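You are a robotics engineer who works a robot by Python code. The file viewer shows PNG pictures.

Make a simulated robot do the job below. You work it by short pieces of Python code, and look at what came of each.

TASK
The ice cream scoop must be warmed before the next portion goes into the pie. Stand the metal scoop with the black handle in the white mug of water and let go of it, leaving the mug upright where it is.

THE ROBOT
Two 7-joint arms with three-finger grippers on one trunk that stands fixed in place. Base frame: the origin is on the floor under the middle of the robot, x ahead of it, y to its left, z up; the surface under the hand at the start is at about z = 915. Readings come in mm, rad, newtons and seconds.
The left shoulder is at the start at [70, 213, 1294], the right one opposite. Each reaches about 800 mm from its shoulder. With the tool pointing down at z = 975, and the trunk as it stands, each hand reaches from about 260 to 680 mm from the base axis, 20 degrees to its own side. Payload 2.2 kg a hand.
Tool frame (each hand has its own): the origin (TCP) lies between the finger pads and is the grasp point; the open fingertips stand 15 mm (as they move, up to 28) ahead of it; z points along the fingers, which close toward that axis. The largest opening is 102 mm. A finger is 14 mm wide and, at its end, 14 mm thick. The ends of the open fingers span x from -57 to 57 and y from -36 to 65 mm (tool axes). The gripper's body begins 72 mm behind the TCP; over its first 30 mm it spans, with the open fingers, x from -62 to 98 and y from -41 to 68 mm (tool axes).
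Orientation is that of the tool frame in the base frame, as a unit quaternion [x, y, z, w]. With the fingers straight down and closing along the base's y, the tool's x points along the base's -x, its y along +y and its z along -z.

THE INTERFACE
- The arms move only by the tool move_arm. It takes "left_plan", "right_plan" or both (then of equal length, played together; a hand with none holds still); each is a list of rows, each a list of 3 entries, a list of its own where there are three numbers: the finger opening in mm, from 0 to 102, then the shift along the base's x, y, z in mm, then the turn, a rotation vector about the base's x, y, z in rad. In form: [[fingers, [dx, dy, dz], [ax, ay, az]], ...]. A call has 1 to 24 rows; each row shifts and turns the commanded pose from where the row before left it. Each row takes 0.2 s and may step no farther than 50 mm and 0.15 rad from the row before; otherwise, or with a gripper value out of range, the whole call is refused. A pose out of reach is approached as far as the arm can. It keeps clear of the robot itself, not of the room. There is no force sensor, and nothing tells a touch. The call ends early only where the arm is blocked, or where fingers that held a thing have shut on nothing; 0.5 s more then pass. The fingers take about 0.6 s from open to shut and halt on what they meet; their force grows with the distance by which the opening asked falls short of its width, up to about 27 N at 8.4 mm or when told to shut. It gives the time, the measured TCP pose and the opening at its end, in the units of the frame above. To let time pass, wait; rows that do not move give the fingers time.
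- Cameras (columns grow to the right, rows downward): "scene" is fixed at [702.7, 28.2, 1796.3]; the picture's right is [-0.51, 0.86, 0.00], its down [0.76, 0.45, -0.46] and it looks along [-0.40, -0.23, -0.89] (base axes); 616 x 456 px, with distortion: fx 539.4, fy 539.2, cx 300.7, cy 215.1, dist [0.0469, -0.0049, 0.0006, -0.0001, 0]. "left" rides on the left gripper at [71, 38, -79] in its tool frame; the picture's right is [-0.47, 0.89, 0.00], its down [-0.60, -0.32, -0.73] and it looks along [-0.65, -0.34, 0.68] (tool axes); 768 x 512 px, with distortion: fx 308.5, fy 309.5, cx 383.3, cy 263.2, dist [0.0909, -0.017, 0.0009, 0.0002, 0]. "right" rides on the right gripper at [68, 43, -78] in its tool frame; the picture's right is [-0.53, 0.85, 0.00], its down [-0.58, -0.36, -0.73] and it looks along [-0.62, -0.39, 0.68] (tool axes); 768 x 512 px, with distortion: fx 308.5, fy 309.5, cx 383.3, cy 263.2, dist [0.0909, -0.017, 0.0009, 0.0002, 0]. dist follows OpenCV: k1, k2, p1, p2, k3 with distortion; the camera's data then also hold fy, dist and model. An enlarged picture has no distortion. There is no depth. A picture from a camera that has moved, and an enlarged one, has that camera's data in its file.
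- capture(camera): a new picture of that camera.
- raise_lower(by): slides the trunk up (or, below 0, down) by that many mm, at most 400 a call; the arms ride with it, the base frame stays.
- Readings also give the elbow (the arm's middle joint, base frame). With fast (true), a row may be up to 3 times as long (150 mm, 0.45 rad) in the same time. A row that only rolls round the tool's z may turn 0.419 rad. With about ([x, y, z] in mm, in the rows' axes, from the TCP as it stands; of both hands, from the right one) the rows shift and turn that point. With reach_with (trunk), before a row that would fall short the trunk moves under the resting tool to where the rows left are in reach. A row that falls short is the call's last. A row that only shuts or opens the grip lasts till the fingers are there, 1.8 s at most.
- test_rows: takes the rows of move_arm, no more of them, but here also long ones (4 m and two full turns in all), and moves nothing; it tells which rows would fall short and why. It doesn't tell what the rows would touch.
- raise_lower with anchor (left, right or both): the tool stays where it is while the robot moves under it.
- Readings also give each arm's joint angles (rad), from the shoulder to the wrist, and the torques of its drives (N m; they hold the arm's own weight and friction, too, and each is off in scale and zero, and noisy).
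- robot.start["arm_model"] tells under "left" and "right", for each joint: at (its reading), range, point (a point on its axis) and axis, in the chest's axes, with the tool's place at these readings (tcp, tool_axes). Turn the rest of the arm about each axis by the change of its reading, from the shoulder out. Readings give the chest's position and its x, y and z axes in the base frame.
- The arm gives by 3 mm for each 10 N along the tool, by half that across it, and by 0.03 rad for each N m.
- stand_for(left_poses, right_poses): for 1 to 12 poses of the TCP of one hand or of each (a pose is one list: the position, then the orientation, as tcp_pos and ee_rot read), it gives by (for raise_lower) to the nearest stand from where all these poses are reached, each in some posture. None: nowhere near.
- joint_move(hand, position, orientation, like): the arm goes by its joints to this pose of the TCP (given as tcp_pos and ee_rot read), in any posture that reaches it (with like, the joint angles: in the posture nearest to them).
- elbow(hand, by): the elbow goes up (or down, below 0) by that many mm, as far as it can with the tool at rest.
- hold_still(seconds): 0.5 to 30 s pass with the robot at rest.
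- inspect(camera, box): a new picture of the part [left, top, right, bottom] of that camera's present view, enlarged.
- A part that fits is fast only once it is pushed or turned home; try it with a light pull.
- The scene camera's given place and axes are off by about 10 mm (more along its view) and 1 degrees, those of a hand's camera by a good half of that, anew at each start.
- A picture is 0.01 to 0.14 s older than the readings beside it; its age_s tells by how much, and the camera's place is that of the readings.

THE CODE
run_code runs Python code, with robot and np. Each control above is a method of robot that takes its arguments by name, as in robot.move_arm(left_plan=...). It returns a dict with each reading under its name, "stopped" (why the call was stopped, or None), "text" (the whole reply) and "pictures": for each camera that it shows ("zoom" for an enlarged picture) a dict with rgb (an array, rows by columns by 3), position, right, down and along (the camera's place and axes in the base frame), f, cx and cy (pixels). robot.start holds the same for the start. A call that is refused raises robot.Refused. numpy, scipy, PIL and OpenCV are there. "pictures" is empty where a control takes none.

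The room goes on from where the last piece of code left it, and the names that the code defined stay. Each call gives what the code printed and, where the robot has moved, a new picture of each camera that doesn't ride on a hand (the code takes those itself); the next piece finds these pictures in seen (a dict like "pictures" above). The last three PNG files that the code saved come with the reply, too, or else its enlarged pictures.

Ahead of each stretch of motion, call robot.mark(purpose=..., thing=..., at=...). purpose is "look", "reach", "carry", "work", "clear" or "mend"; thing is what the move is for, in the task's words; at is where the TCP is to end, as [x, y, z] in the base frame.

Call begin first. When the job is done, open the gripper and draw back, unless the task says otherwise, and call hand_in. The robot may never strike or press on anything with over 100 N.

Request:
begin()

```text
The code runs in /workdir/runs/start0.
t: 0.0
left_tcp_pos: [410.4, 44.1, 1328.3]
left_ee_rot: [0.0, 1.0, 0.001, -0.001]
left_gripper_width: 100.0
left_joint angles: [2.028, 0.344, -1.333, 1.555, -1.115, 1.941, -1.791]
left_joint torques: [12.48, 1.63, 5.91, -2.41, 0.08, 0.04, -0.03]
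left_elbow: [327.6, 288.4, 1427.3]
right_tcp_pos: [413.8, -395.7, 1245.8]
right_ee_rot: [0.0, 1.0, -0.001, 0.0]
right_gripper_width: 99.6
right_joint angles: [1.73, -0.321, 1.21, 1.717, 1.346, 1.95, 1.676]
right_joint torques: [13.53, 0.04, -7.65, -1.21, 0.08, -0.02, 0.15]
right_elbow: [360.2, -145.4, 1350.7]
trunk travel left (down, up): [-831.0, 109.0]
chest position: [-0.7, -0.0, 1294.0]
chest axes: [[1.0, -0.0002, 0.0], [0.0002, 1.0, 0.0], [0.0, 0.0, 1.0]]
at 0 s; pictures: scene
```

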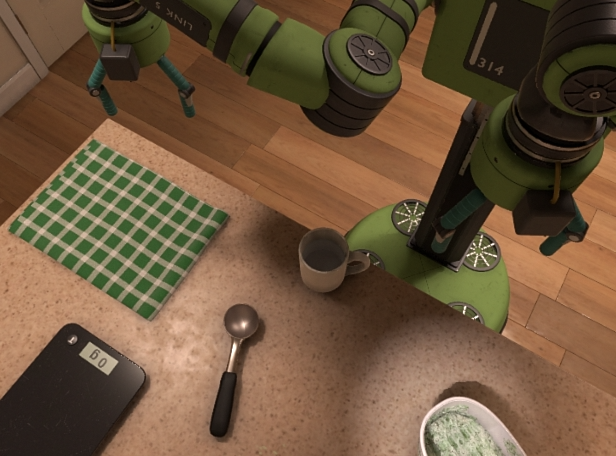

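```python
from PIL import Image
import json
print(robot.start.keys())
print(robot.start['arm_model'])
P={}
for c in ['scene','left','right']:
    r=robot.capture(camera=c)
    p=r['pictures'][c]; P[c]=p
    print(c,{k:v for k,v in p.items() if k!='rgb'})
    Image.fromarray(p['rgb']).save(f'{c}0.png')
```

```text
dict_keys(['stopped', 'text', 't', 'left_tcp_pos', 'left_ee_rot', 'left_gripper_width', 'left_joint angles', 'left_joint torques', 'left_elbow', 'right_tcp_pos', 'right_ee_rot', 'right_gripper_width', 'right_joint angles', 'right_joint torques', 'right_elbow', 'trunk travel left (down, up)', 'chest position', 'chest axes', 'pictures', 'arm_model'])
{'left': {'at': [2.02825, 0.34331, -1.33326, 1.55491, -1.11509, 1.94133, -1.79036], 'range': [[-1.15192, 2.96706], [-0.40143, 2.56563], [-2.56563, 2.56563], [0.03491, 2.51327], [-2.86234, 2.86234], [-2.00713, 2.00713], [-3.00197, 3.00197]], 'point': [[70.0, 146.2, 0.0], [70.0, 213.3, 0.0], [146.5, 243.7, 37.6], [330.3, 288.5, 135.6], [372.5, 217.5, 179.7], [411.0, 45.3, 248.2], [411.0, 45.3, 193.2]], 'axis': [[0.0, -1.0, 0.0], [-0.4416, 0.0, 0.8972], [-0.8449, -0.3365, -0.4159], [0.5003, -0.2216, -0.837], [-0.2029, 0.9098, -0.3621], [0.976, 0.2177, -0.0001], [0.0001, 0.0001, 1.0]], 'slides': [False, False, False, False, False, False, False], 'tcp': [410.9, 45.3, 34.7], 'tool_axes': [[-1.0, 0.0002, 0.0001], [0.0002, 1.0, -0.0001], [-0.0001, -0.0001, -1.0]]}, 'right': {'at': [1.73049, -0.32184, 1.21004, 1.71758, 1.34635, 1.94901, 1.67482], 'range': [[-1.15192, 2.96706], [-0.40143, 2.56563], [-2.56563, 2.56563], [0.03491, 2.51327], [-2.86234, 2.86234], [-2.00713, 2.00713], [-3.00197, 3.00197]], 'point': [[70.0, -146.2, 0.0], [70.0, -213.3, 0.0], [154.8, -184.7, 13.6], [359.3, -143.4, 56.8], [395.5, -220.5, 95.7], [413.7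, -395.5, 165.6], [413.8, -395.5, 110.6]], 'axis': [[0.0, -1.0, 0.0], [0.1589, 0.0, -0.9873], [0.9366, 0.3163, 0.1508], [0.2589, -0.3349, -0.906], [0.0965, -0.9243, 0.3692], [0.9946, 0.1039, 0.0002], [0.0002, 0.0, -1.0]], 'slides': [False, False, False, False, False, False, False], 'tcp': [413.8, -395.5, -47.9], 'tool_axes': [[-1.0, 0.0, -0.0002], [0.0, 1.0, 0.0], [0.0002, 0.0, -1.0]]}}
scene {'position': array([ 702.7,   28.2, 1796.3]), 'right': array([-0.5089,  0.8608,  0.    ]), 'down': array([ 0.7643,  0.4519, -0.46  ]), 'along': array([-0.396 , -0.2341, -0.8879]), 'f': 539.4, 'cx': 300.7, 'cy': 215.1, 'fy': 539.2, 'dist': array([ 0.0469, -0.0049,  0.0006, -0.0001,  0.    ]), 'model': 'radial', 'age_s': 0.047}
left {'position': array([ 340.4,   80.8, 1407.9]), 'right': array([ 0.4655,  0.885 , -0.0016]), 'down': array([ 0.6042, -0.3165,  0.7313]), 'along': array([ 0.6467, -0.3414, -0.6821]), 'f': 308.5, 'cx': 383.3, 'cy': 263.2, 'fy': 309.5, 'dist': array([ 0.0909, -0.017 ,  0.0009,  0.0002,  0.    ]), 'model': 'radial', 'age_s': 0.021}
right {'position': array([ 344.3, -352.9, 1323.9]), 'right': array([0.5352, 0.8448, 0.0012]), 'down': array([ 0.5756, -0.3657,  0.7314]), 'along': array([ 0.6183, -0.3907, -0.6819]), 'f': 308.5, 'cx': 383.3, 'cy': 263.2, 'fy': 309.5, 'dist': array([ 0.0909, -0.017 ,  0.0009,  0.0002,  0.    ]), 'model': 'radial', 'age_s': 0.025}
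at 0 s; pictures: scene0.png, left0.png, right0.png
```

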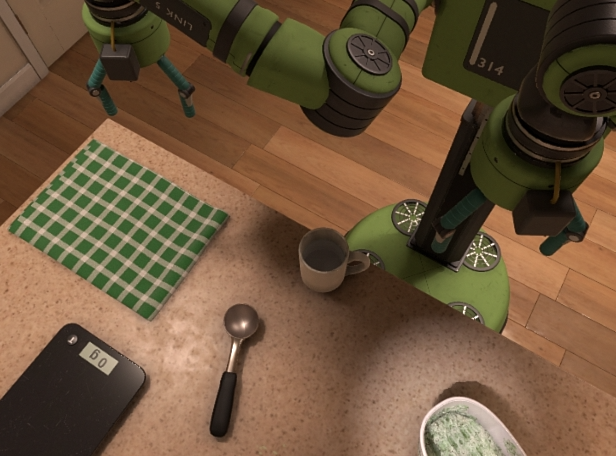

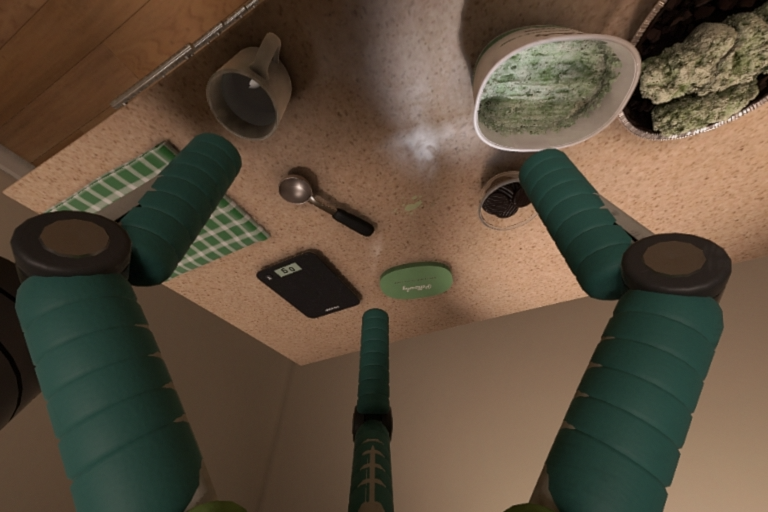

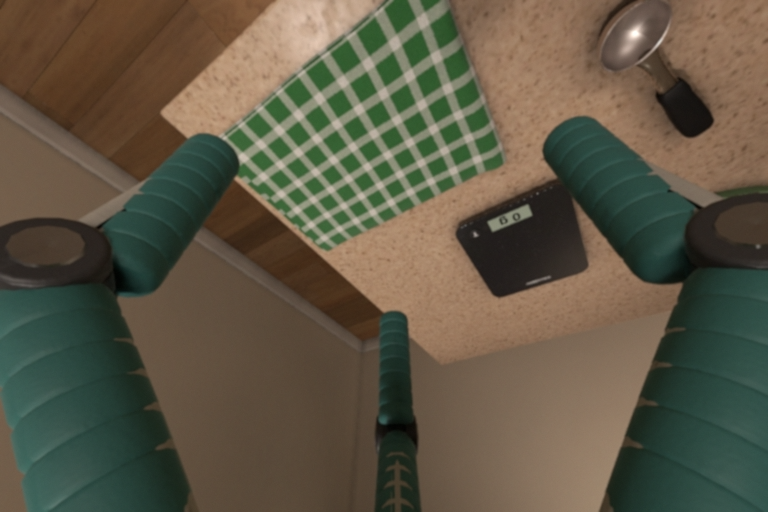

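```python
Z={}
def zoom(cam,box,name):
    r=robot.inspect(camera=cam,box=box)
    p=r['pictures']['zoom']; Z[name]=p
    print(name,p['rgb'].shape,{k:v for k,v in p.items() if k!='rgb'})
    Image.fromarray(p['rgb']).save(name+'.png')
    return p
zoom('scene',[280,210,390,310],'s_mug')
zoom('scene',[160,295,310,445],'s_scoop')
zoom('left',[190,20,320,150],'l_mug')
```

```text
s_mug (456, 616, 3) {'position': array([ 702.7,   28.2, 1796.3]), 'right': array([-0.5089,  0.8608,  0.    ]), 'down': array([ 0.7643,  0.4519, -0.46  ]), 'along': array([-0.396 , -0.2341, -0.8879]), 'f': 2462.4, 'cx': 151.6, 'cy': 23.0, 'age_s': 0.047}
s_scoop (456, 616, 3) {'position': array([ 702.7,   28.2, 1796.3]), 'right': array([-0.5089,  0.8608,  0.    ]), 'down': array([ 0.7643,  0.4519, -0.46  ]), 'along': array([-0.396 , -0.2341, -0.8879]), 'f': 1655.6, 'cx': 508.6, 'cy': -244.3, 'age_s': 0.047}
l_mug (512, 768, 3) {'position': array([ 340.4,   80.8, 1407.9]), 'right': array([ 0.4655,  0.885 , -0.0016]), 'down': array([ 0.6042, -0.3165,  0.7313]), 'along': array([ 0.6467, -0.3414, -0.6821]), 'f': 1284.2, 'cx': 896.9, 'cy': 964.4, 'age_s': 0.021}
at 0 s; pictures: s_mug.png, s_scoop.png, l_mug.png
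```

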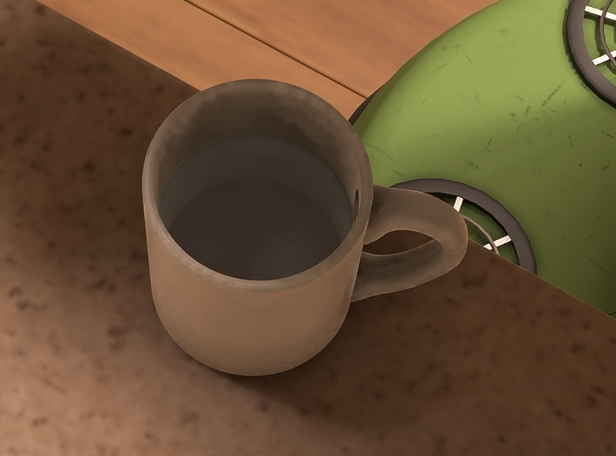

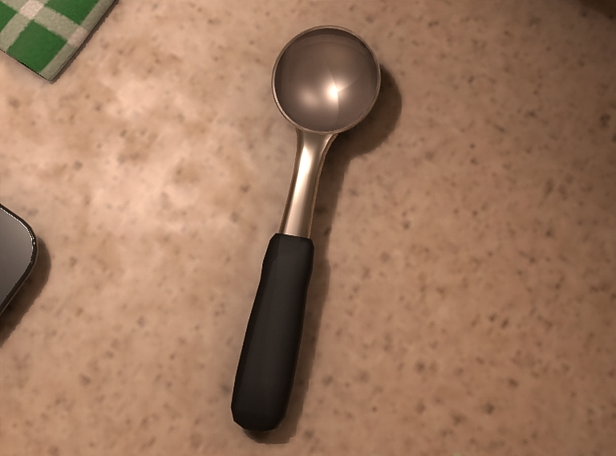

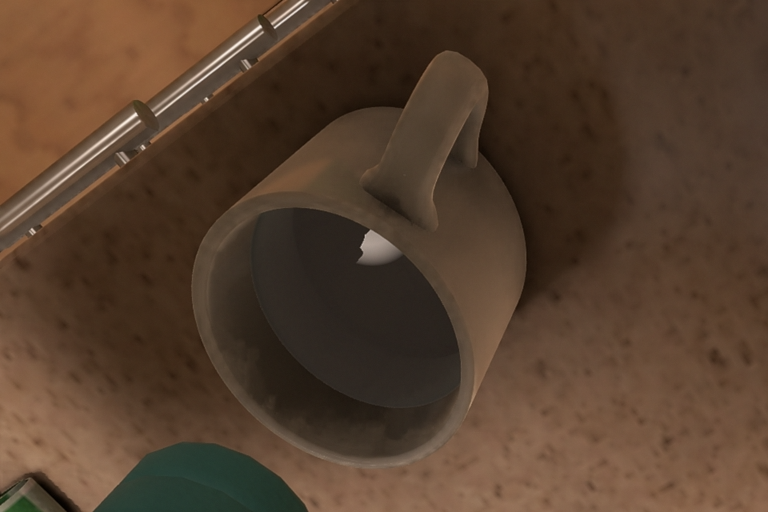

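```python
zoom('left',[265,150,390,255],'l_scoop')
zoom('right',[570,0,740,150],'r_scoop')
zoom('scene',[205,295,285,375],'s_bowl')
```

```text
l_scoop (512, 768, 3) {'position': array([ 340.4,   80.8, 1407.9]), 'right': array([ 0.4655,  0.885 , -0.0016]), 'down': array([ 0.6042, -0.3165,  0.7313]), 'along': array([ 0.6467, -0.3414, -0.6821]), 'f': 1525.8, 'cx': 656.4, 'cy': 551.9, 'age_s': 0.021}
r_scoop (512, 768, 3) {'position': array([ 344.3, -352.9, 1323.9]), 'right': array([0.5352, 0.8448, 0.0012]), 'down': array([ 0.5756, -0.3657,  0.7314]), 'along': array([ 0.6183, -0.3907, -0.6819]), 'f': 1117.8, 'cx': -526.8, 'cy': 889.3, 'age_s': 0.025}
s_bowl (456, 616, 3) {'position': array([ 702.7,   28.2, 1796.3]), 'right': array([-0.5089,  0.8608,  0.    ]), 'down': array([ 0.7643,  0.4519, -0.46  ]), 'along': array([-0.396 , -0.2341, -0.8879]), 'f': 3089.7, 'cx': 625.9, 'cy': -456.6, 'age_s': 0.047}
at 0 s; pictures: l_scoop.png, r_scoop.png, s_bowl.png
```

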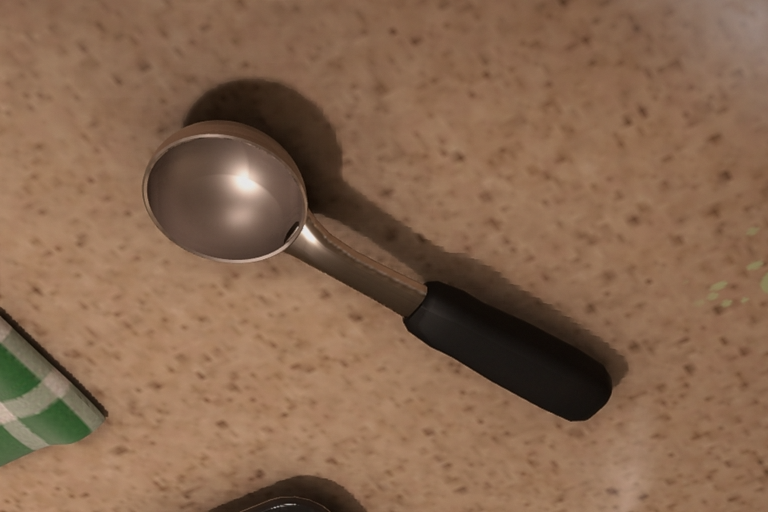

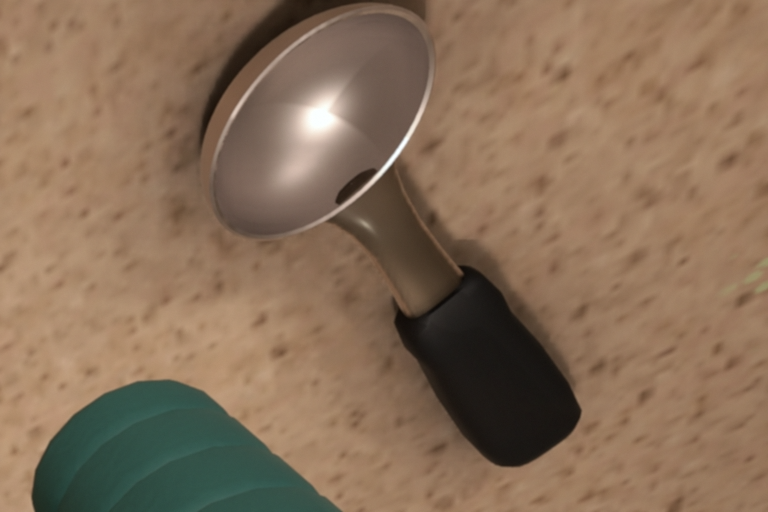

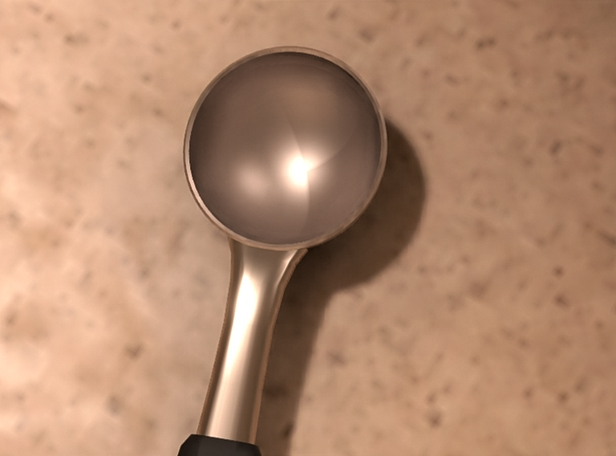

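```python
import cv2
from scipy.optimize import least_squares
from scipy.spatial.transform import Rotation as Rot
np.set_printoptions(precision=3,suppress=True)
def ray(p,u,v):
    fy=p.get('fy',p['f'])
    if 'dist' in p:
        K=np.array([[p['f'],0,p['cx']],[0,fy,p['cy']],[0,0,1]])
        x,y=cv2.undistortPoints(np.array([[[u,v]]],float),K,np.array(p['dist']))[0,0]
    else:
        x=(u-p['cx'])/p['f']; y=(v-p['cy'])/fy
    d=x*p['right']+y*p['down']+p['along']
    return np.array(p['position'],float),d/np.linalg.norm(d)
def proj(p,X):
    X=np.atleast_2d(X)-p['position']
    c=np.stack([X@p['right'],X@p['down'],X@p['along']],1)
    fy=p.get('fy',p['f'])
    K=np.array([[p['f'],0,p['cx']],[0,fy,p['cy']],[0,0,1]])
    return cv2.projectPoints(c,np.zeros(3),np.zeros(3),K,np.array(p.get('dist',np.zeros(5))))[0][:,0]
def onz(p,u,v,z):
    o,d=ray(p,u,v); return o+d*(z-o[2])/d[2]
def tri(obs):
    A=np.zeros((3,3));b=np.zeros(3);R=[ray(*o) for o in obs]
    for o,d in R:
        M=np.eye(3)-np.outer(d,d);A+=M;b+=M@o
    X=np.linalg.solve(A,b)
    return X,[np.linalg.norm(np.cross(X-o,d)) for o,d in R]
print('bowl c',tri([(Z['s_scoop'],326,80),(Z['l_scoop'],226,198),(Z['r_scoop'],322,123)]))
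print('handle start',tri([(Z['s_scoop'],294,237),(Z['l_scoop'],417,306),(Z['r_scoop'],440,305)]))
print('handle end',tri([(Z['s_scoop'],257,426),(Z['l_scoop'],596,402),(Z['r_scoop'],545,440)]))
print('mug rim c',tri([(Z['s_mug'],257,184),(Z['l_mug'],333,329)]))
print('cloth corner',tri([(P['scene'],229,215),(P['left'],166,141)]))
print('cloth corner2',tri([(P['scene'],149,319),(P['left'],270,237),(P['right'],504,163)]))
print('counter corner',tri([(P['scene'],108,119),(P['left'],3,192),(P['right'],161,112)]))
for n,pts in [('s_scoop',[(326,80),(294,237),(257,426)]),('l_scoop',[(226,198),(417,306),(596,402)]),('r_scoop',[(322,123),(440,305),(545,440)])]:
    print(n,[onz(Z[n],*q,z) for q,z in zip(pts,[940,935,925])])
```

```text
bowl c (array([ 540.373, -189.805,  952.096]), [np.float64(10.33589017568293), np.float64(5.610520786957793), np.float64(5.694810304631644)])
handle start (array([ 615.258, -160.235,  948.391]), [np.float64(10.59283423666928), np.float64(5.444830285953426), np.float64(6.845938213181611)])
handle end (array([ 695.546, -126.831,  939.794]), [np.float64(9.804894588559899), np.float64(6.943480136391898), np.float64(4.394866391178166)])
mug rim c (array([ 394.428, -115.942, 1038.133]), [np.float64(6.722219940411436), np.float64(6.722219940411481)])
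cloth corner (array([ 390.906, -302.506,  957.116]), [np.float64(1.5616323673152097), np.float64(1.561632367315321)])
cloth corner2 (array([ 612.021, -324.111,  934.278]), [np.float64(9.772374985369758), np.float64(0.7160903343781115), np.float64(9.217314032265536)])
counter corner (array([ 335.144, -634.792,  944.704]), [np.float64(8.347995514172165), np.float64(4.652256463138412), np.float64(11.923729254400453)])
s_scoop [array([ 536.203, -182.39 ,  940.   ]), array([ 611.778, -152.474,  935.   ]), array([ 695.219, -119.395,  925.   ])]
l_scoop [array([ 546.656, -203.716,  940.   ]), array([ 622.05 , -173.034,  935.   ]), array([ 704.818, -140.407,  925.   ])]
r_scoop [array([ 548.882, -190.073,  940.   ]), array([ 629.733, -158.615,  935.   ]), array([ 712.661, -121.137,  925.   ])]
at 0 s; pictures: none, as the robot has not moved
```

```python
def tiles(cam,boxes):
    out=[]
    for b in boxes:
        out.append(robot.inspect(camera=cam,box=b)['pictures']['zoom'])
    return out
def grid(x0,y0,x1,y1,w,h):
    return [[x,y,x+w,y+h] for y in range(y0,y1-h+1,h) for x in range(x0,x1-w+1,w)]
T={}
T['scene']=tiles('scene',grid(0,114,616,456,154,114))
T['left']=tiles('left',grid(0,0,768,384,192,128))
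T['right']=tiles('right',grid(0,0,768,384,192,128))
X0,X1,Y0,Y1=280,1000,-700,300
RES=1.0
def ortho(ts,z=915,X0=X0,X1=X1,Y0=Y0,Y1=Y1,res=RES):
    xs=np.arange(X0,X1,res);ys=np.arange(Y0,Y1,res)
    G=np.stack(list(np.meshgrid(xs,ys,indexing='ij'))+[np.full((len(xs),len(ys)),float(z))],-1)
    out=np.zeros(G.shape,np.uint8)
    for p in ts:
        D=G-p['position'];zc=D@p['along']
        u=(D@p['right'])/zc*p['f']+p['cx'];v=(D@p['down'])/zc*p.get('fy',p['f'])+p['cy']
        h,w=p['rgb'].shape[:2]
        m=(zc>0)&(u>=0)&(u<w-1)&(v>=0)&(v<h-1)
        im=cv2.remap(cv2.GaussianBlur(p['rgb'],(0,0),0.8),u.astype(np.float32),v.astype(np.float32),cv2.INTER_LINEAR)
        out[m]=im[m]
    return out
O={c:ortho(T[c]) for c in T}
for c in O: Image.fromarray(O[c]).save(f'o_{c}.png')
```

```text
at 0 s; pictures: o_scene.png, o_left.png, o_right.png
```

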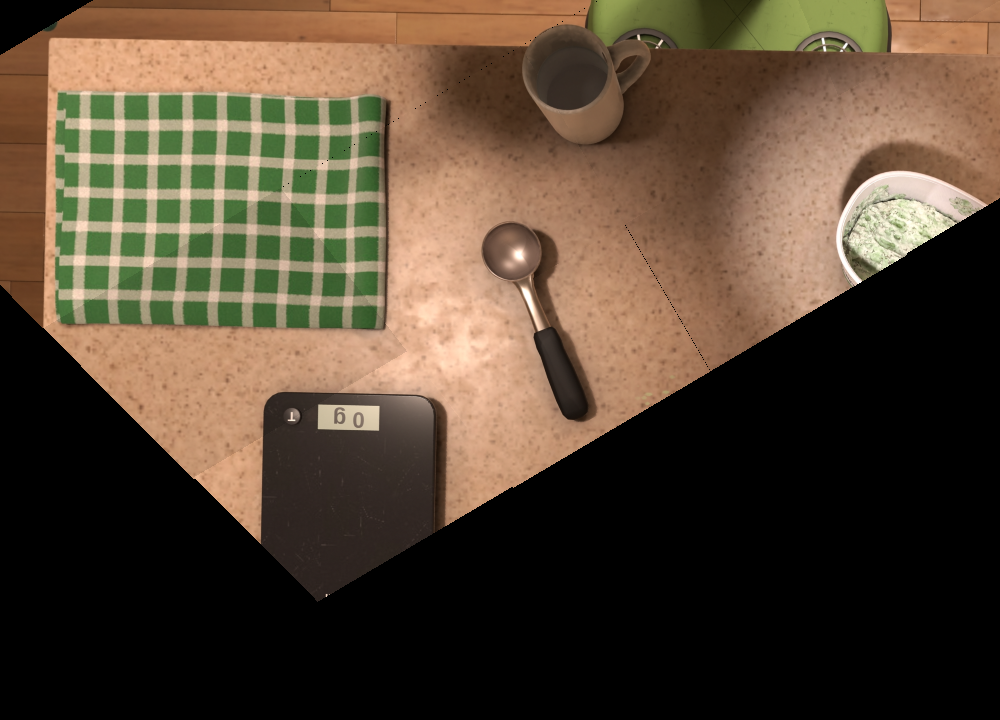

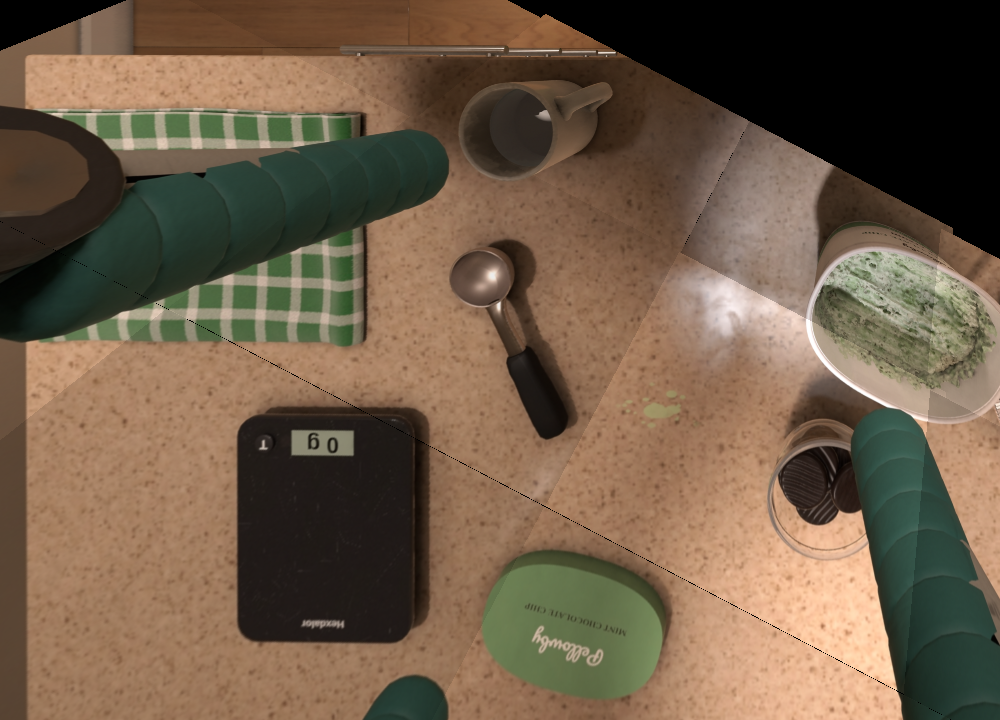

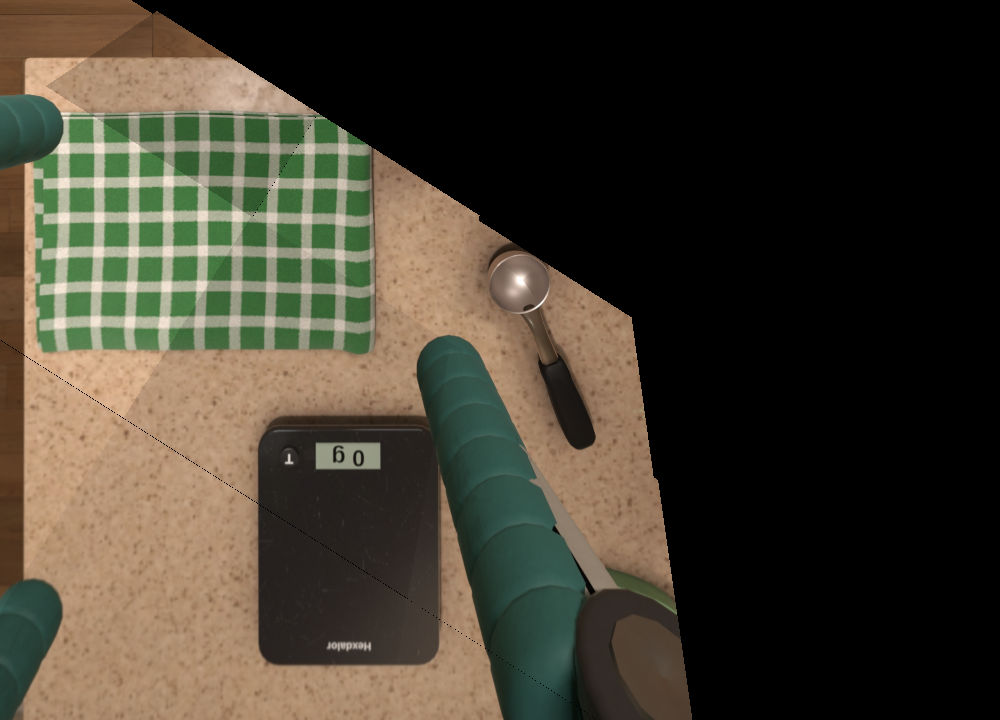

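```python
def hp(im,s1=1.0,s2=5):
    g=np.log(im.astype(np.float32).mean(2)+10)
    return cv2.GaussianBlur(g,(0,0),s1)-cv2.GaussianBlur(g,(0,0),s2)
def cmask(im):
    f=im.astype(float)
    m=(f[...,0]>f[...,1]*1.12)&(f[...,0]>45)
    return m
def match(A,B,maskA,half=16,srch=40,step=20,thr=0.6):
    a=np.clip(hp(A),-.15,.15);b=np.clip(hp(B),-.15,.15);out=[]
    for i in range(half,A.shape[0]-half,step):
        for j in range(half,A.shape[1]-half,step):
            if maskA[i-half:i+half+1,j-half:j+half+1].mean()<0.97: continue
            i0=max(0,i-half-srch);j0=max(0,j-half-srch)
            w=b[i0:i+half+srch+1,j0:j+half+srch+1]
            r=cv2.matchTemplate(w,a[i-half:i+half+1,j-half:j+half+1],cv2.TM_CCOEFF_NORMED)
            k=np.unravel_index(r.argmax(),r.shape)
            if r[k]<thr or k[0] in(0,r.shape[0]-1) or k[1] in(0,r.shape[1]-1): continue
            di=0.5*(r[k[0]-1,k[1]]-r[k[0]+1,k[1]])/(r[k[0]-1,k[1]]-2*r[k]+r[k[0]+1,k[1]])
            dj=0.5*(r[k[0],k[1]-1]-r[k[0],k[1]+1])/(r[k[0],k[1]-1]-2*r[k]+r[k[0],k[1]+1])
            out.append([i,j,i0+k[0]+half+di,j0+k[1]+half+dj,r[k]])
    return np.array(out)
ms=cmask(O['scene']);ms[:58]=0;ms[:,:52]=0;ms[20:150,515:655]=0;ms[215:425,478:595]=0;ms[385:,255:445]=0
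ml=cmask(O['left']);ml[:62]=0;ml[:,:30]=0;ml[75:185,455:615]=0;ml[240:445,445:575]=0;ml[405:650,230:425]=0;ml[100:260,:300]=0;ml[410:565,760:880]=0
M={}
for a,b,m in [('scene','left',ms),('scene','right',ms),('left','right',ml)]:
    q=match(O[a],O[b],m)
    H,inl=cv2.findHomography(q[:,:2],q[:,2:4],cv2.RANSAC,1.0)
    q=q[inl[:,0]>0]
    print(a,b,len(inl),len(q),(q[:,2:4]-q[:,:2]).mean(0))
    M[a,b]=(np.c_[X0+q[:,0],Y0+q[:,1],np.full(len(q),915.)],np.c_[X0+q[:,2],Y0+q[:,3],np.full(len(q),915.)])
cams=['scene','left','right']
def corr_pt(c,Xp,x,z0):
    k=cams.index(c)*6
    o=P[c]['position'];d=Rot.from_rotvec(x[k+3:k+6]).apply(Xp-o);o=o+x[k:k+3]
    return o+d*((z0-o[2])/d[:,2])[:,None]
def res(x):
    z0=x[18];r=[]
    for (a,b),(A,B) in M.items():
        r.append((corr_pt(a,A,x,z0)-corr_pt(b,B,x,z0))[:,:2].ravel()/0.7)
    sig=np.r_[[8]*3,[0.012]*3,[4]*3,[0.007]*3,[4]*3,[0.007]*3]
    r.append(x[:18]/sig);r.append([(z0-915)/6])
    return np.concatenate(r)
s=least_squares(res,np.r_[np.zeros(18),915],x_scale=np.r_[([1]*3+[.002]*3)*3,1])
print(s.x[:18].reshape(3,6),s.x[18],np.std(s.fun[:-19])*0.7)
print(np.sqrt(np.diag(np.linalg.inv(s.jac.T@s.jac))))
xc=s.x
```

```text
scene left 138 134 [ 10.554 -21.941]
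scene right 51 46 [ 19.186 -13.096]
left right 149 149 [14.459  3.846]
[[-0.435 -6.155 -5.756 -0.014 -0.005  0.019]
 [-2.514  3.965  0.624 -0.006 -0.006  0.   ]
 [ 2.622 -2.427 -1.686 -0.003  0.007 -0.008]] 920.6293641031344 0.1488918513766517
[3.792 3.408 4.386 0.002 0.001 0.004 2.829 3.104 2.533 0.001 0.001 0.004
 2.868 3.26  2.486 0.001 0.001 0.004 4.02 ]
at 0 s; pictures: none, as the robot has not moved
```

```python
def cor(p,c,x=None):
    x=xc if x is None else x
    k=cams.index(c)*6;R=Rot.from_rotvec(x[k+3:k+6]);q=dict(p)
    q['position']=p['position']+x[k:k+3]
    for a in['right','down','along']: q[a]=R.apply(p[a])
    return q
C={n:cor(Z[n],{'s':'scene','l':'left','r':'right'}[n[0]]) for n in Z}
print('bowl c',tri([(C['s_scoop'],326,80),(C['l_scoop'],226,198),(C['r_scoop'],322,123)]))
print('handle start',tri([(C['s_scoop'],294,237),(C['l_scoop'],417,306),(C['r_scoop'],435,297)]))
print('handle end',tri([(C['s_scoop'],257,426),(C['l_scoop'],596,402),(C['r_scoop'],545,440)]))
print('counter corner',tri([(cor(P['scene'],'scene'),108,119),(cor(P['left'],'left'),3,192),(cor(P['right'],'right'),161,112)]))
rim={'s_mug':[(142,185),(257,79),(373,188),(255,290),(175,112),(335,108),(345,255),(170,253)],
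     'l_mug':[(192,285),(290,192),(473,380),(375,467),(225,213),(400,232),(455,305),(250,410),(440,445)]}
def circ_res(v,obs):
    return np.concatenate([[np.linalg.norm(onz(C[n],u,w,v[2])[:2]-v[:2])-v[3] for u,w in pts] for n,pts in obs.items()])
s=least_squares(circ_res,[394,-116,1020,40],args=(rim,));print('rim',s.x,s.fun);rimfit=s.x
def circle(c,r,n=(0,0,1)):
    n=np.array(n,float);n/=np.linalg.norm(n);a=np.cross(n,[0.01,1,0.02]);a/=np.linalg.norm(a);b=np.cross(n,a)
    t=np.linspace(0,2*np.pi,90)
    return np.array(c)+r*(np.outer(np.cos(t),a)+np.outer(np.sin(t),b))
def draw(p,curves,name,gain=1.0):
    im=np.ascontiguousarray(np.clip(p['rgb']*gain,0,255).astype(np.uint8))
    cols=[(255,0,0),(0,255,0),(0,128,255),(255,255,0),(255,0,255),(0,255,255)]
    for i,cu in enumerate(curves):
        for u,v in proj(p,cu):
            if abs(u)<5000 and abs(v)<5000: cv2.circle(im,(int(round(u)),int(round(v))),1,cols[i%6],-1)
    Image.fromarray(im).save(name)
    return im
cs=[circle(rimfit[:3],rimfit[3]),circle(rimfit[:3],rimfit[3]-4),circle([*rimfit[:2],xc[18]+3],rimfit[3]),circle([*rimfit[:2],rimfit[2]-35],rimfit[3]-4)]
draw(C['s_mug'],cs,'a.png',1.4);draw(C['l_mug'],cs,'b.png',1.6)
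bowl={'s_bowl':[(183,150),(288,46),(387,145),(283,250),(212,77),(360,75),(355,220),(212,222)],
      'l_scoop':[(143,188),(210,134),(307,208),(240,262),(170,238),(280,160)],
      'r_scoop':[(210,185),(255,239),(435,60),(380,6),(390,168),(275,62),(330,216)]}
def bres(v):
    n=np.array([v[4],v[5],1.]);n/=np.linalg.norm(n);r=[]
    for k,pts in bowl.items():
        for u,w in pts:
            o,d=ray(C[k],u,w);X=o+d*((v[:3]-o)@n)/(d@n);r.append(np.linalg.norm(X-v[:3])-v[3])
    return np.array(r)
s=least_squares(bres,[540,-190,950,28,0,0]);print('bowl',s.x,np.std(s.fun));bowlfit=s.x
```

```text
bowl c (array([ 545.304, -200.234,  946.711]), [np.float64(0.8015115867828658), np.float64(0.15849464312112227), np.float64(0.8986014838507033)])
handle start (array([ 620.328, -170.401,  940.837]), [np.float64(0.5246774459606698), np.float64(0.5170994656777632), np.float64(0.4264268820443444)])
handle end (array([ 701.493, -135.972,  933.994]), [np.float64(0.7950107471826342), np.float64(0.8885363520184434), np.float64(0.15385839006827165)])
counter corner (array([ 335.82 , -673.944,  917.369]), [np.float64(0.5340120690412437), np.float64(0.47607151629676064), np.float64(0.698326286428587)])
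rim [ 397.119 -136.531 1014.335   39.505] [ 0.208  0.226  0.124 -0.099 -0.37  -0.015  0.1    0.204  0.204 -0.378
  0.178 -0.084 -0.183  0.47  -0.392  0.062 -0.254]
bowl [ 545.779 -200.771  947.835   28.487    0.105    0.028] 0.33128973191671846
at 0 s; pictures: a.png, b.png
```

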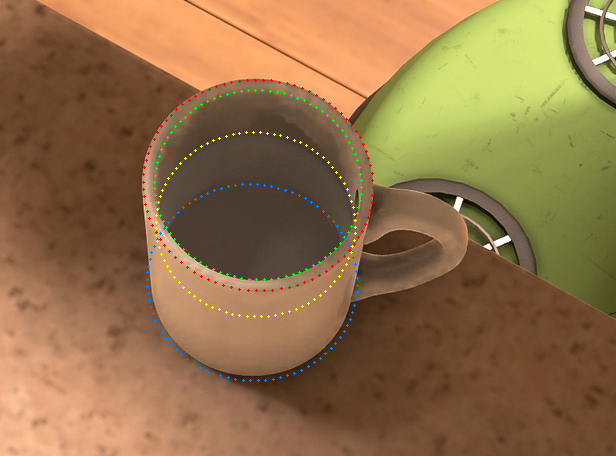

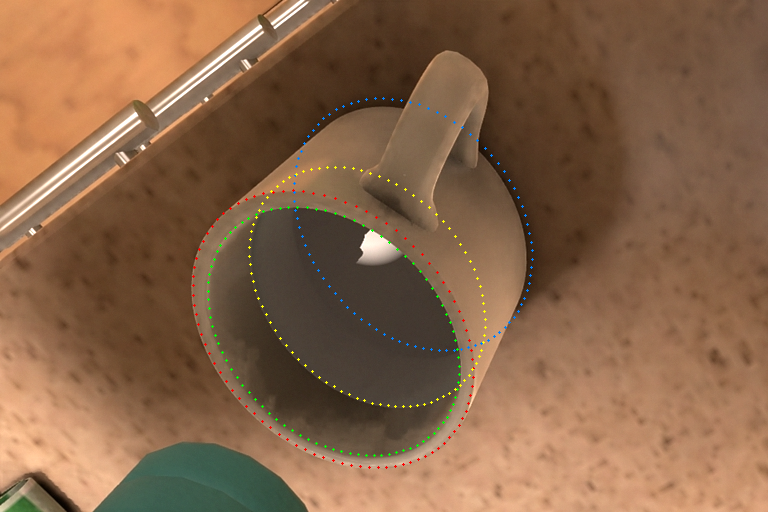

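```python
zoom('scene',[60,0,220,130],'s_rgrip')
zoom('scene',[410,100,616,270],'s_lgrip')
zoom('left',[325,200,385,245],'l_handle')
B0=bowlfit[:3].copy()
yaw=np.arctan2(-135.97+200.77,701.5-545.8);h=np.array([np.cos(yaw),np.sin(yaw),0]);lat=np.array([-h[1],h[0],0])
print(np.degrees(yaw))
R0=Rot.from_quat(robot.start['right_ee_rot']);p0=np.array(robot.start['right_tcp_pos'])
Rd=Rot.from_quat([0,1,0,0])
for turn,side in [(yaw,-1),(yaw+np.pi,1)]:
  for tilt in [0,3,5,7,10]:
    Rg=Rot.from_rotvec(-lat*np.radians(tilt))*Rot.from_rotvec([0,0,turn])*Rd
    c=B0+h*122+lat*6.7*side;c[2]=935.5
    pg=c-Rg.apply([0,0,16])
    try:
        r=robot.stand_for(right_poses=[list(pg)+list(Rg.as_quat())])
        print(round(np.degrees(turn)),tilt,pg,Rg.apply([0,0,1]),r['text'])
    except Exception as e: print(e)
```

```text
s_rgrip (456, 616, 3) {'position': array([ 702.7,   28.2, 1796.3]), 'right': array([-0.509,  0.861,  0.   ]), 'down': array([ 0.764,  0.452, -0.46 ]), 'along': array([-0.396, -0.234, -0.888]), 'f': 1901.0, 'cx': 869.0, 'cy': 752.7, 'age_s': 0.047}
s_lgrip (456, 616, 3) {'position': array([ 702.7,   28.2, 1796.3]), 'right': array([-0.509,  0.861,  0.   ]), 'down': array([ 0.764,  0.452, -0.46 ]), 'along': array([-0.396, -0.234, -0.888]), 'f': 1449.4, 'cx': -255.3, 'cy': 308.2, 'age_s': 0.047}
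l_handle (512, 768, 3) {'position': array([ 340.4,   80.8, 1407.9]), 'right': array([ 0.466,  0.885, -0.002]), 'down': array([ 0.604, -0.317,  0.731]), 'along': array([ 0.647, -0.341, -0.682]), 'f': 3528.0, 'cx': 706.4, 'cy': 718.5, 'age_s': 0.021}
22.596344514421936
23 0 [ 660.988 -160.08   951.5  ] [ 0.  0. -1.] by: None
23 3 [ 660.215 -160.402  951.478] [ 0.048  0.02  -0.999] by: None
23 5 [ 659.7   -160.616  951.439] [ 0.08   0.033 -0.996] by: None
23 7 [ 659.188 -160.829  951.381] [ 0.113  0.047 -0.993] by: None
23 10 [ 658.423 -161.148  951.257] [ 0.16   0.067 -0.985] by: None
203 0 [ 655.839 -147.709  951.5  ] [ 0.  0. -1.] by: None
203 3 [ 655.066 -148.03   951.478] [ 0.048  0.02  -0.999] by: None
203 5 [ 654.552 -148.244  951.439] [ 0.08   0.033 -0.996] by: None
203 7 [ 654.039 -148.458  951.381] [ 0.113  0.047 -0.993] by: None
203 10 [ 653.274 -148.776  951.257] [ 0.16   0.067 -0.985] by: -100.0
at 0 s; pictures: scene, s_rgrip.png, s_lgrip.png, l_handle.png
```

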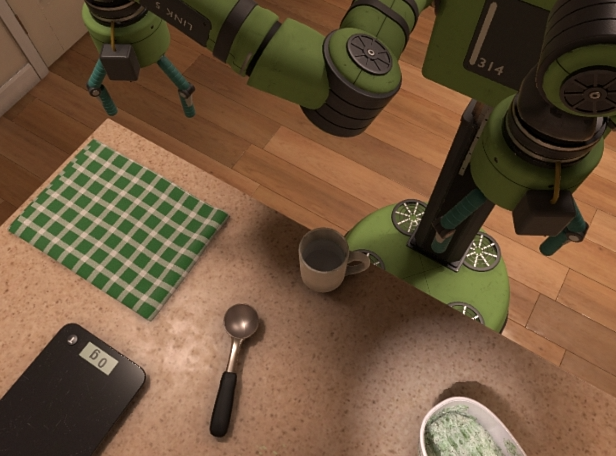

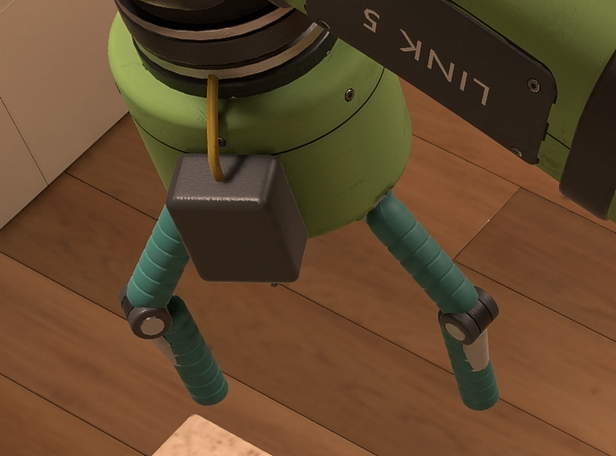

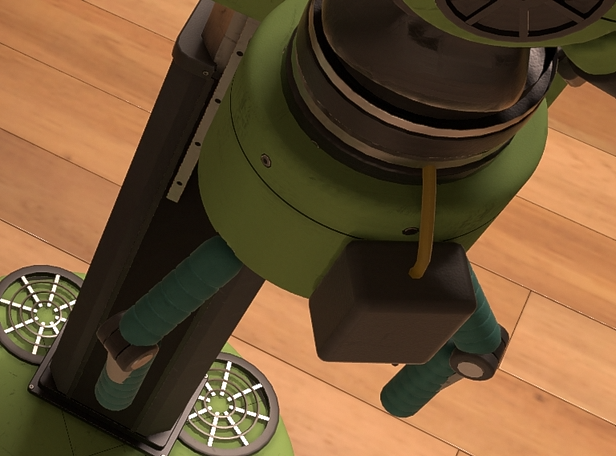

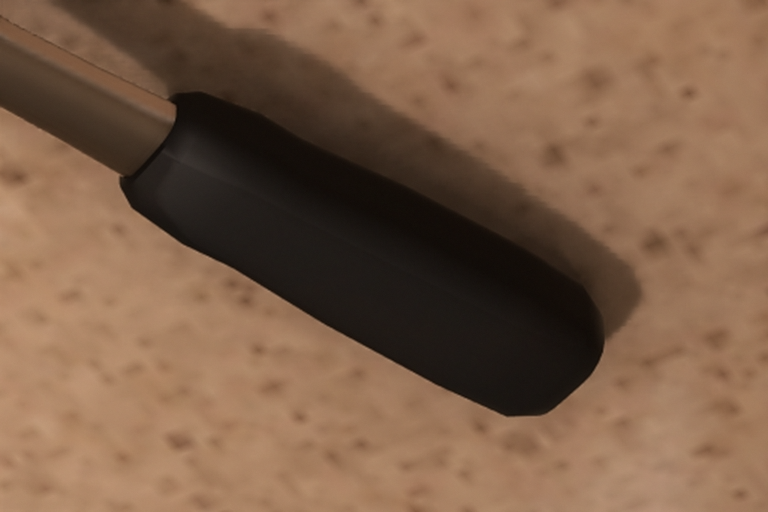

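```python
for turn,side in [(yaw,-1),(yaw+np.pi,1)]:
  for tilt in [3,5,7,9]:
    Rg=Rot.from_rotvec(-lat*np.radians(tilt))*Rot.from_rotvec([0,0,turn])*Rd
    c=B0+h*122+lat*6.7*side;c[2]=935.5
    pg=c-Rg.apply([0,0,16])
    mid=np.array([560,-220,1050.])
    rows=[[80,list(mid-p0),[0,0,float(turn)]],[80,list(pg-mid),list(-lat*np.radians(tilt))]]
    try:
        r=robot.test_rows(right_plan=rows)
        print(round(np.degrees(turn)),tilt,r['text'])
    except Exception as e: print(e)
print(r.keys())
def toolpts(pos,R,pts): return np.array(pos)+R.apply(pts)
def fing(op,z0=-20,z1=15):
    return [np.array([[(op/2+7)*np.cos(a),(op/2+7)*np.sin(a),z] for z in np.linspace(z0,z1,8)]) for a in np.radians([90,210,330])]
C['s_rgrip']=cor(Z['s_rgrip'],'scene');C['s_lgrip']=cor(Z['s_lgrip'],'scene')
geo=fing(100)+[circle([0,0,-72],40),circle([0,0,-130],50)]
draw(C['s_rgrip'],[toolpts(p0,R0,g) for g in geo],'a.png')
pl=np.array(robot.start['left_tcp_pos']);Rl=Rot.from_quat(robot.start['left_ee_rot'])
draw(C['s_lgrip'],[toolpts(pl,Rl,g) for g in geo],'b.png')
draw(cor(P['right'],'right'),[toolpts(p0,R0,g) for g in geo[:3]],'c.png');
```

```text
23 3 right hand would fall short: row 1, 2 (row 1: joint 2, 6 at its end (1 is at the shoulder); short by 226.0 mm and 0.297 rad; the last pose is in reach with the trunk moved by -100.0 mm; with reach_with the robot looks for a place from which the rows are in reach)
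23 5 right hand would fall short: row 1, 2 (row 1: joint 2, 6 at its end (1 is at the shoulder); short by 226.0 mm and 0.297 rad; the last pose is in reach with the trunk moved by -50.0 mm; with reach_with the robot looks for a place from which the rows are in reach)
23 7 right hand would fall short: row 1, 2 (row 1: joint 2, 6 at its end (1 is at the shoulder); short by 226.0 mm and 0.297 rad; another posture of the arm reaches the last pose; with reach_with the robot looks for a place from which the rows are in reach)
23 9 right hand would fall short: row 1, 2 (row 1: joint 2, 6 at its end (1 is at the shoulder); short by 226.0 mm and 0.297 rad; another posture of the arm reaches the last pose; with reach_with the robot looks for a place from which the rows are in reach)
203 3 right hand would fall short: row 1, 2 (row 1: joint 2, 6 at its end (1 is at the shoulder); short by 226.0 mm and 2.653 rad; the last pose is in reach with the trunk moved by -50.0 mm; with reach_with the robot looks for a place from which the rows are in reach)
203 5 right hand would fall short: row 1, 2 (row 1: joint 2, 6 at its end (1 is at the shoulder); short by 226.0 mm and 2.653 rad; the last pose is in reach with the trunk moved by -50.0 mm; with reach_with the robot looks for a place from which the rows are in reach)
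203 7 right hand would fall short: row 1, 2 (row 1: joint 2, 6 at its end (1 is at the shoulder); short by 226.0 mm and 2.653 rad; another posture of the arm reaches the last pose; with reach_with the robot looks for a place from which the rows are in reach)
203 9 right hand would fall short: row 1, 2 (row 1: joint 2, 6 at its end (1 is at the shoulder); short by 226.0 mm and 2.653 rad; another posture of the arm reaches the last pose; with reach_with the robot looks for a place from which the rows are in reach)
dict_keys(['stopped', 'text', 'right hand would fall short', 'pictures'])
at 0 s; pictures: scene, a.png, b.png, c.png
```

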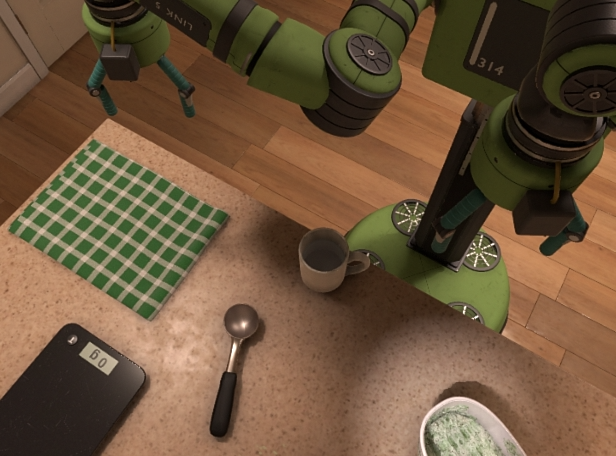

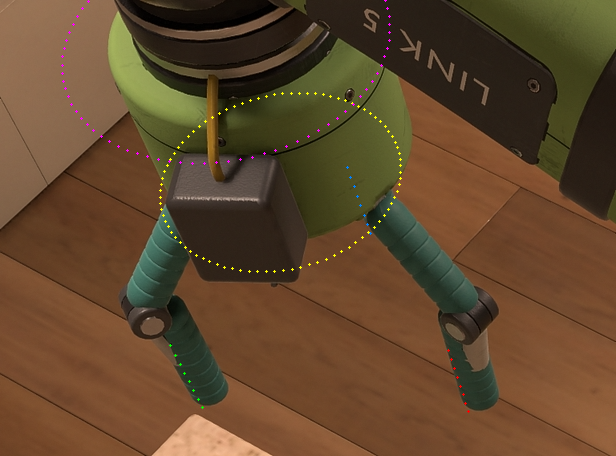

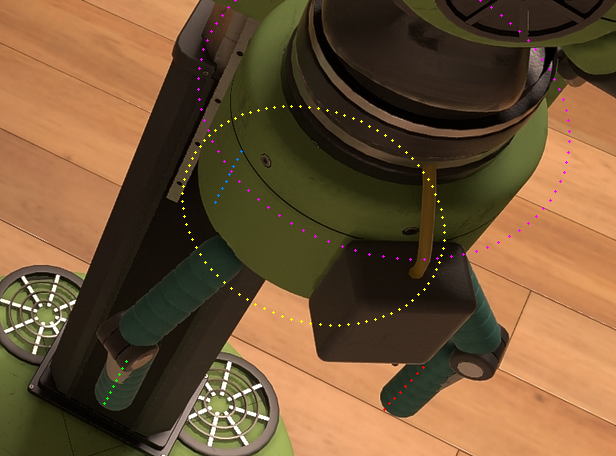

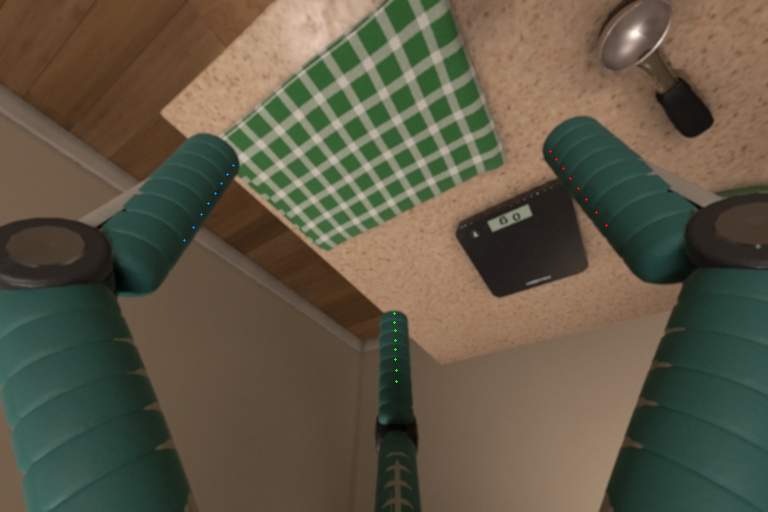

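```python
AM=robot.start['arm_model']
def fk(q,hand='right',cz=1294.,full=False):
    m=AM[hand];R=np.eye(3);t=np.zeros(3);pts=[];axs=[]
    for i in range(7):
        a=np.array(m['axis'][i]);a=a/np.linalg.norm(a);p=np.array(m['point'][i])
        pts.append(R@p+t);axs.append(R@a)
        Ri=Rot.from_rotvec(a*(q[i]-m['at'][i])).as_matrix()
        t=R@(p-Ri@p)+t;R=R@Ri
    off=np.array([-0.7,0,cz])
    pos=R@np.array(m['tcp'])+t+off;Rt=Rot.from_matrix(R@np.array(m['tool_axes']).T)
    if full: return pos,Rt,np.array(pts)+off,np.array(axs)
    return pos,Rt
lo,hi=np.array(AM['right']['range']).T
def ik(pos,R,q0,cz=1294.,w=0.3,mid=0.0):
    def f(q):
        p,Rt=fk(q,cz=cz)
        return np.r_[p-pos,300*(Rt*R.inv()).as_rotvec(),w*(q-q0),mid*((q-(lo+hi)/2)/(hi-lo)*2)**3]
    s=least_squares(f,np.clip(q0,lo+.031,hi-.031),bounds=(lo+.03,hi-.03))
    return s.x,np.linalg.norm(s.fun[:6])
q0=np.array(robot.start['right_joint angles'])
print(fk(q0)[0],p0)
rng=np.random.default_rng(0)
def grasp_pose(turn,side,tilt,s=122):
    Rg=Rot.from_rotvec(-lat*np.radians(tilt))*Rot.from_rotvec([0,0,turn])*Rd
    c=B0+h*s+lat*6.7*side;c[2]=935.5
    return c-Rg.apply([0,0,16]),Rg
for turn,side in [(yaw,-1),(yaw+np.pi,1)]:
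    pg,Rg=grasp_pose(turn,side,5)
    print('turn',np.degrees(turn))
    sols=[]
    for k in range(25):
        q,e=ik(pg,Rg,rng.uniform(lo,hi),cz=1204,w=0.05)
        if e<0.5: sols.append(q)
    for q in sorted(sols,key=lambda q:q[2]): print(q,fk(q,cz=1204,full=True)[2][3])
```

```text
[ 412.946 -395.567 1245.946] [ 413.8 -395.7 1245.8]
turn 22.596344514421936
[ 1.695  0.055 -2.536  0.491 -0.62   1.208  2.972] [ 371.974 -213.686 1217.983]
[ 1.695  0.055 -2.536  0.491 -0.62   1.208  2.972] [ 371.974 -213.686 1217.983]
[ 1.327  0.083 -0.746  0.496  0.757 -1.606 -0.14 ] [ 367.639 -218.867 1151.411]
[ 1.326  0.082 -0.742  0.496  0.754 -1.606 -0.141] [ 367.621 -218.744 1151.297]
[ 1.322  0.078 -0.717  0.496  0.729 -1.611 -0.146] [ 367.505 -217.925 1150.571]
[ 1.302  0.052 -0.581  0.496  0.593 -1.632 -0.174] [ 366.877 -213.152 1146.987]
[ 1.278  0.002 -0.35   0.496  0.361 -1.66  -0.227] [ 365.844 -204.053 1142.53 ]
[ 1.273 -0.01  -0.3    0.496 -2.832  1.665  2.902] [ 365.619 -201.963 1141.797]
[ 1.273 -0.01  -0.3    0.496 -2.832  1.665  2.902] [ 365.619 -201.963 1141.798]
[ 1.269 -0.027 -0.227  0.496  0.235 -1.669 -0.258] [ 365.326 -198.815 1141.059]
[ 1.353 -0.267  0.895  0.497  2.256  1.581  2.622] [ 362.984 -155.235 1157.269]
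[ 1.386 -0.289  1.064  0.497  2.099  1.547  2.598] [ 363.097 -151.43  1163.237]
[ 1.535 -0.315  1.715  0.496 -1.644 -1.394 -0.579] [ 364.565 -146.87  1189.375]
[ 1.565 -0.31   1.841  0.497  1.381  1.364  2.567] [ 364.984 -147.811 1194.471]
[ 1.632 -0.28   2.153  0.497  1.084  1.292  2.593] [ 366.218 -152.941 1206.35 ]
[ 1.697 -0.218  2.536  0.496 -2.443 -1.217 -0.485] [ 367.927 -163.992 1218.145]
[ 1.698 -0.218  2.536  0.497  0.699  1.217  2.656] [ 367.919 -163.961 1218.207]
turn 202.59634451442193
[ 1.537  0.174 -1.701  0.579 -1.476  1.381  0.008] [ 370.99  -237.569 1189.903]
[ 1.499  0.176 -1.565  0.579 -1.604  1.421  0.009] [ 370.517 -238.018 1182.521]
[ 1.405  0.159 -1.216  0.579 -1.933  1.521 -0.011] [ 368.868 -234.654 1163.92 ]
[ 1.248  0.013 -0.428  0.578  0.433 -1.691  2.972] [ 363.706 -205.35  1132.837]
[ 1.248  0.013 -0.428  0.578  0.433 -1.691  2.972] [ 363.706 -205.35  1132.836]
[ 1.246  0.011 -0.42   0.579 -2.717  1.692 -0.172] [ 363.642 -204.95  1132.616]
[ 1.233 -0.186  0.29   0.579  2.832  1.705 -0.387] [ 359.529 -165.505 1131.292]
[ 1.299 -0.297  0.755  0.579  2.374  1.634 -0.506] [ 358.3   -144.012 1144.983]
[ 1.406 -0.364  1.22   0.579  1.946  1.525 -0.579] [ 358.463 -131.237 1165.826]
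[ 1.569 -0.371  1.821  0.579  1.41   1.361 -0.597] [ 360.459 -129.774 1196.367]
[ 1.667 -0.327  2.214  0.579  1.043  1.257 -0.558] [ 362.613 -138.091 1214.966]
[ 1.73  -0.265  2.536  0.579  0.72   1.185 -0.495] [ 364.7   -150.032 1227.353]
at 0 s; pictures: none, as the robot has not moved
```

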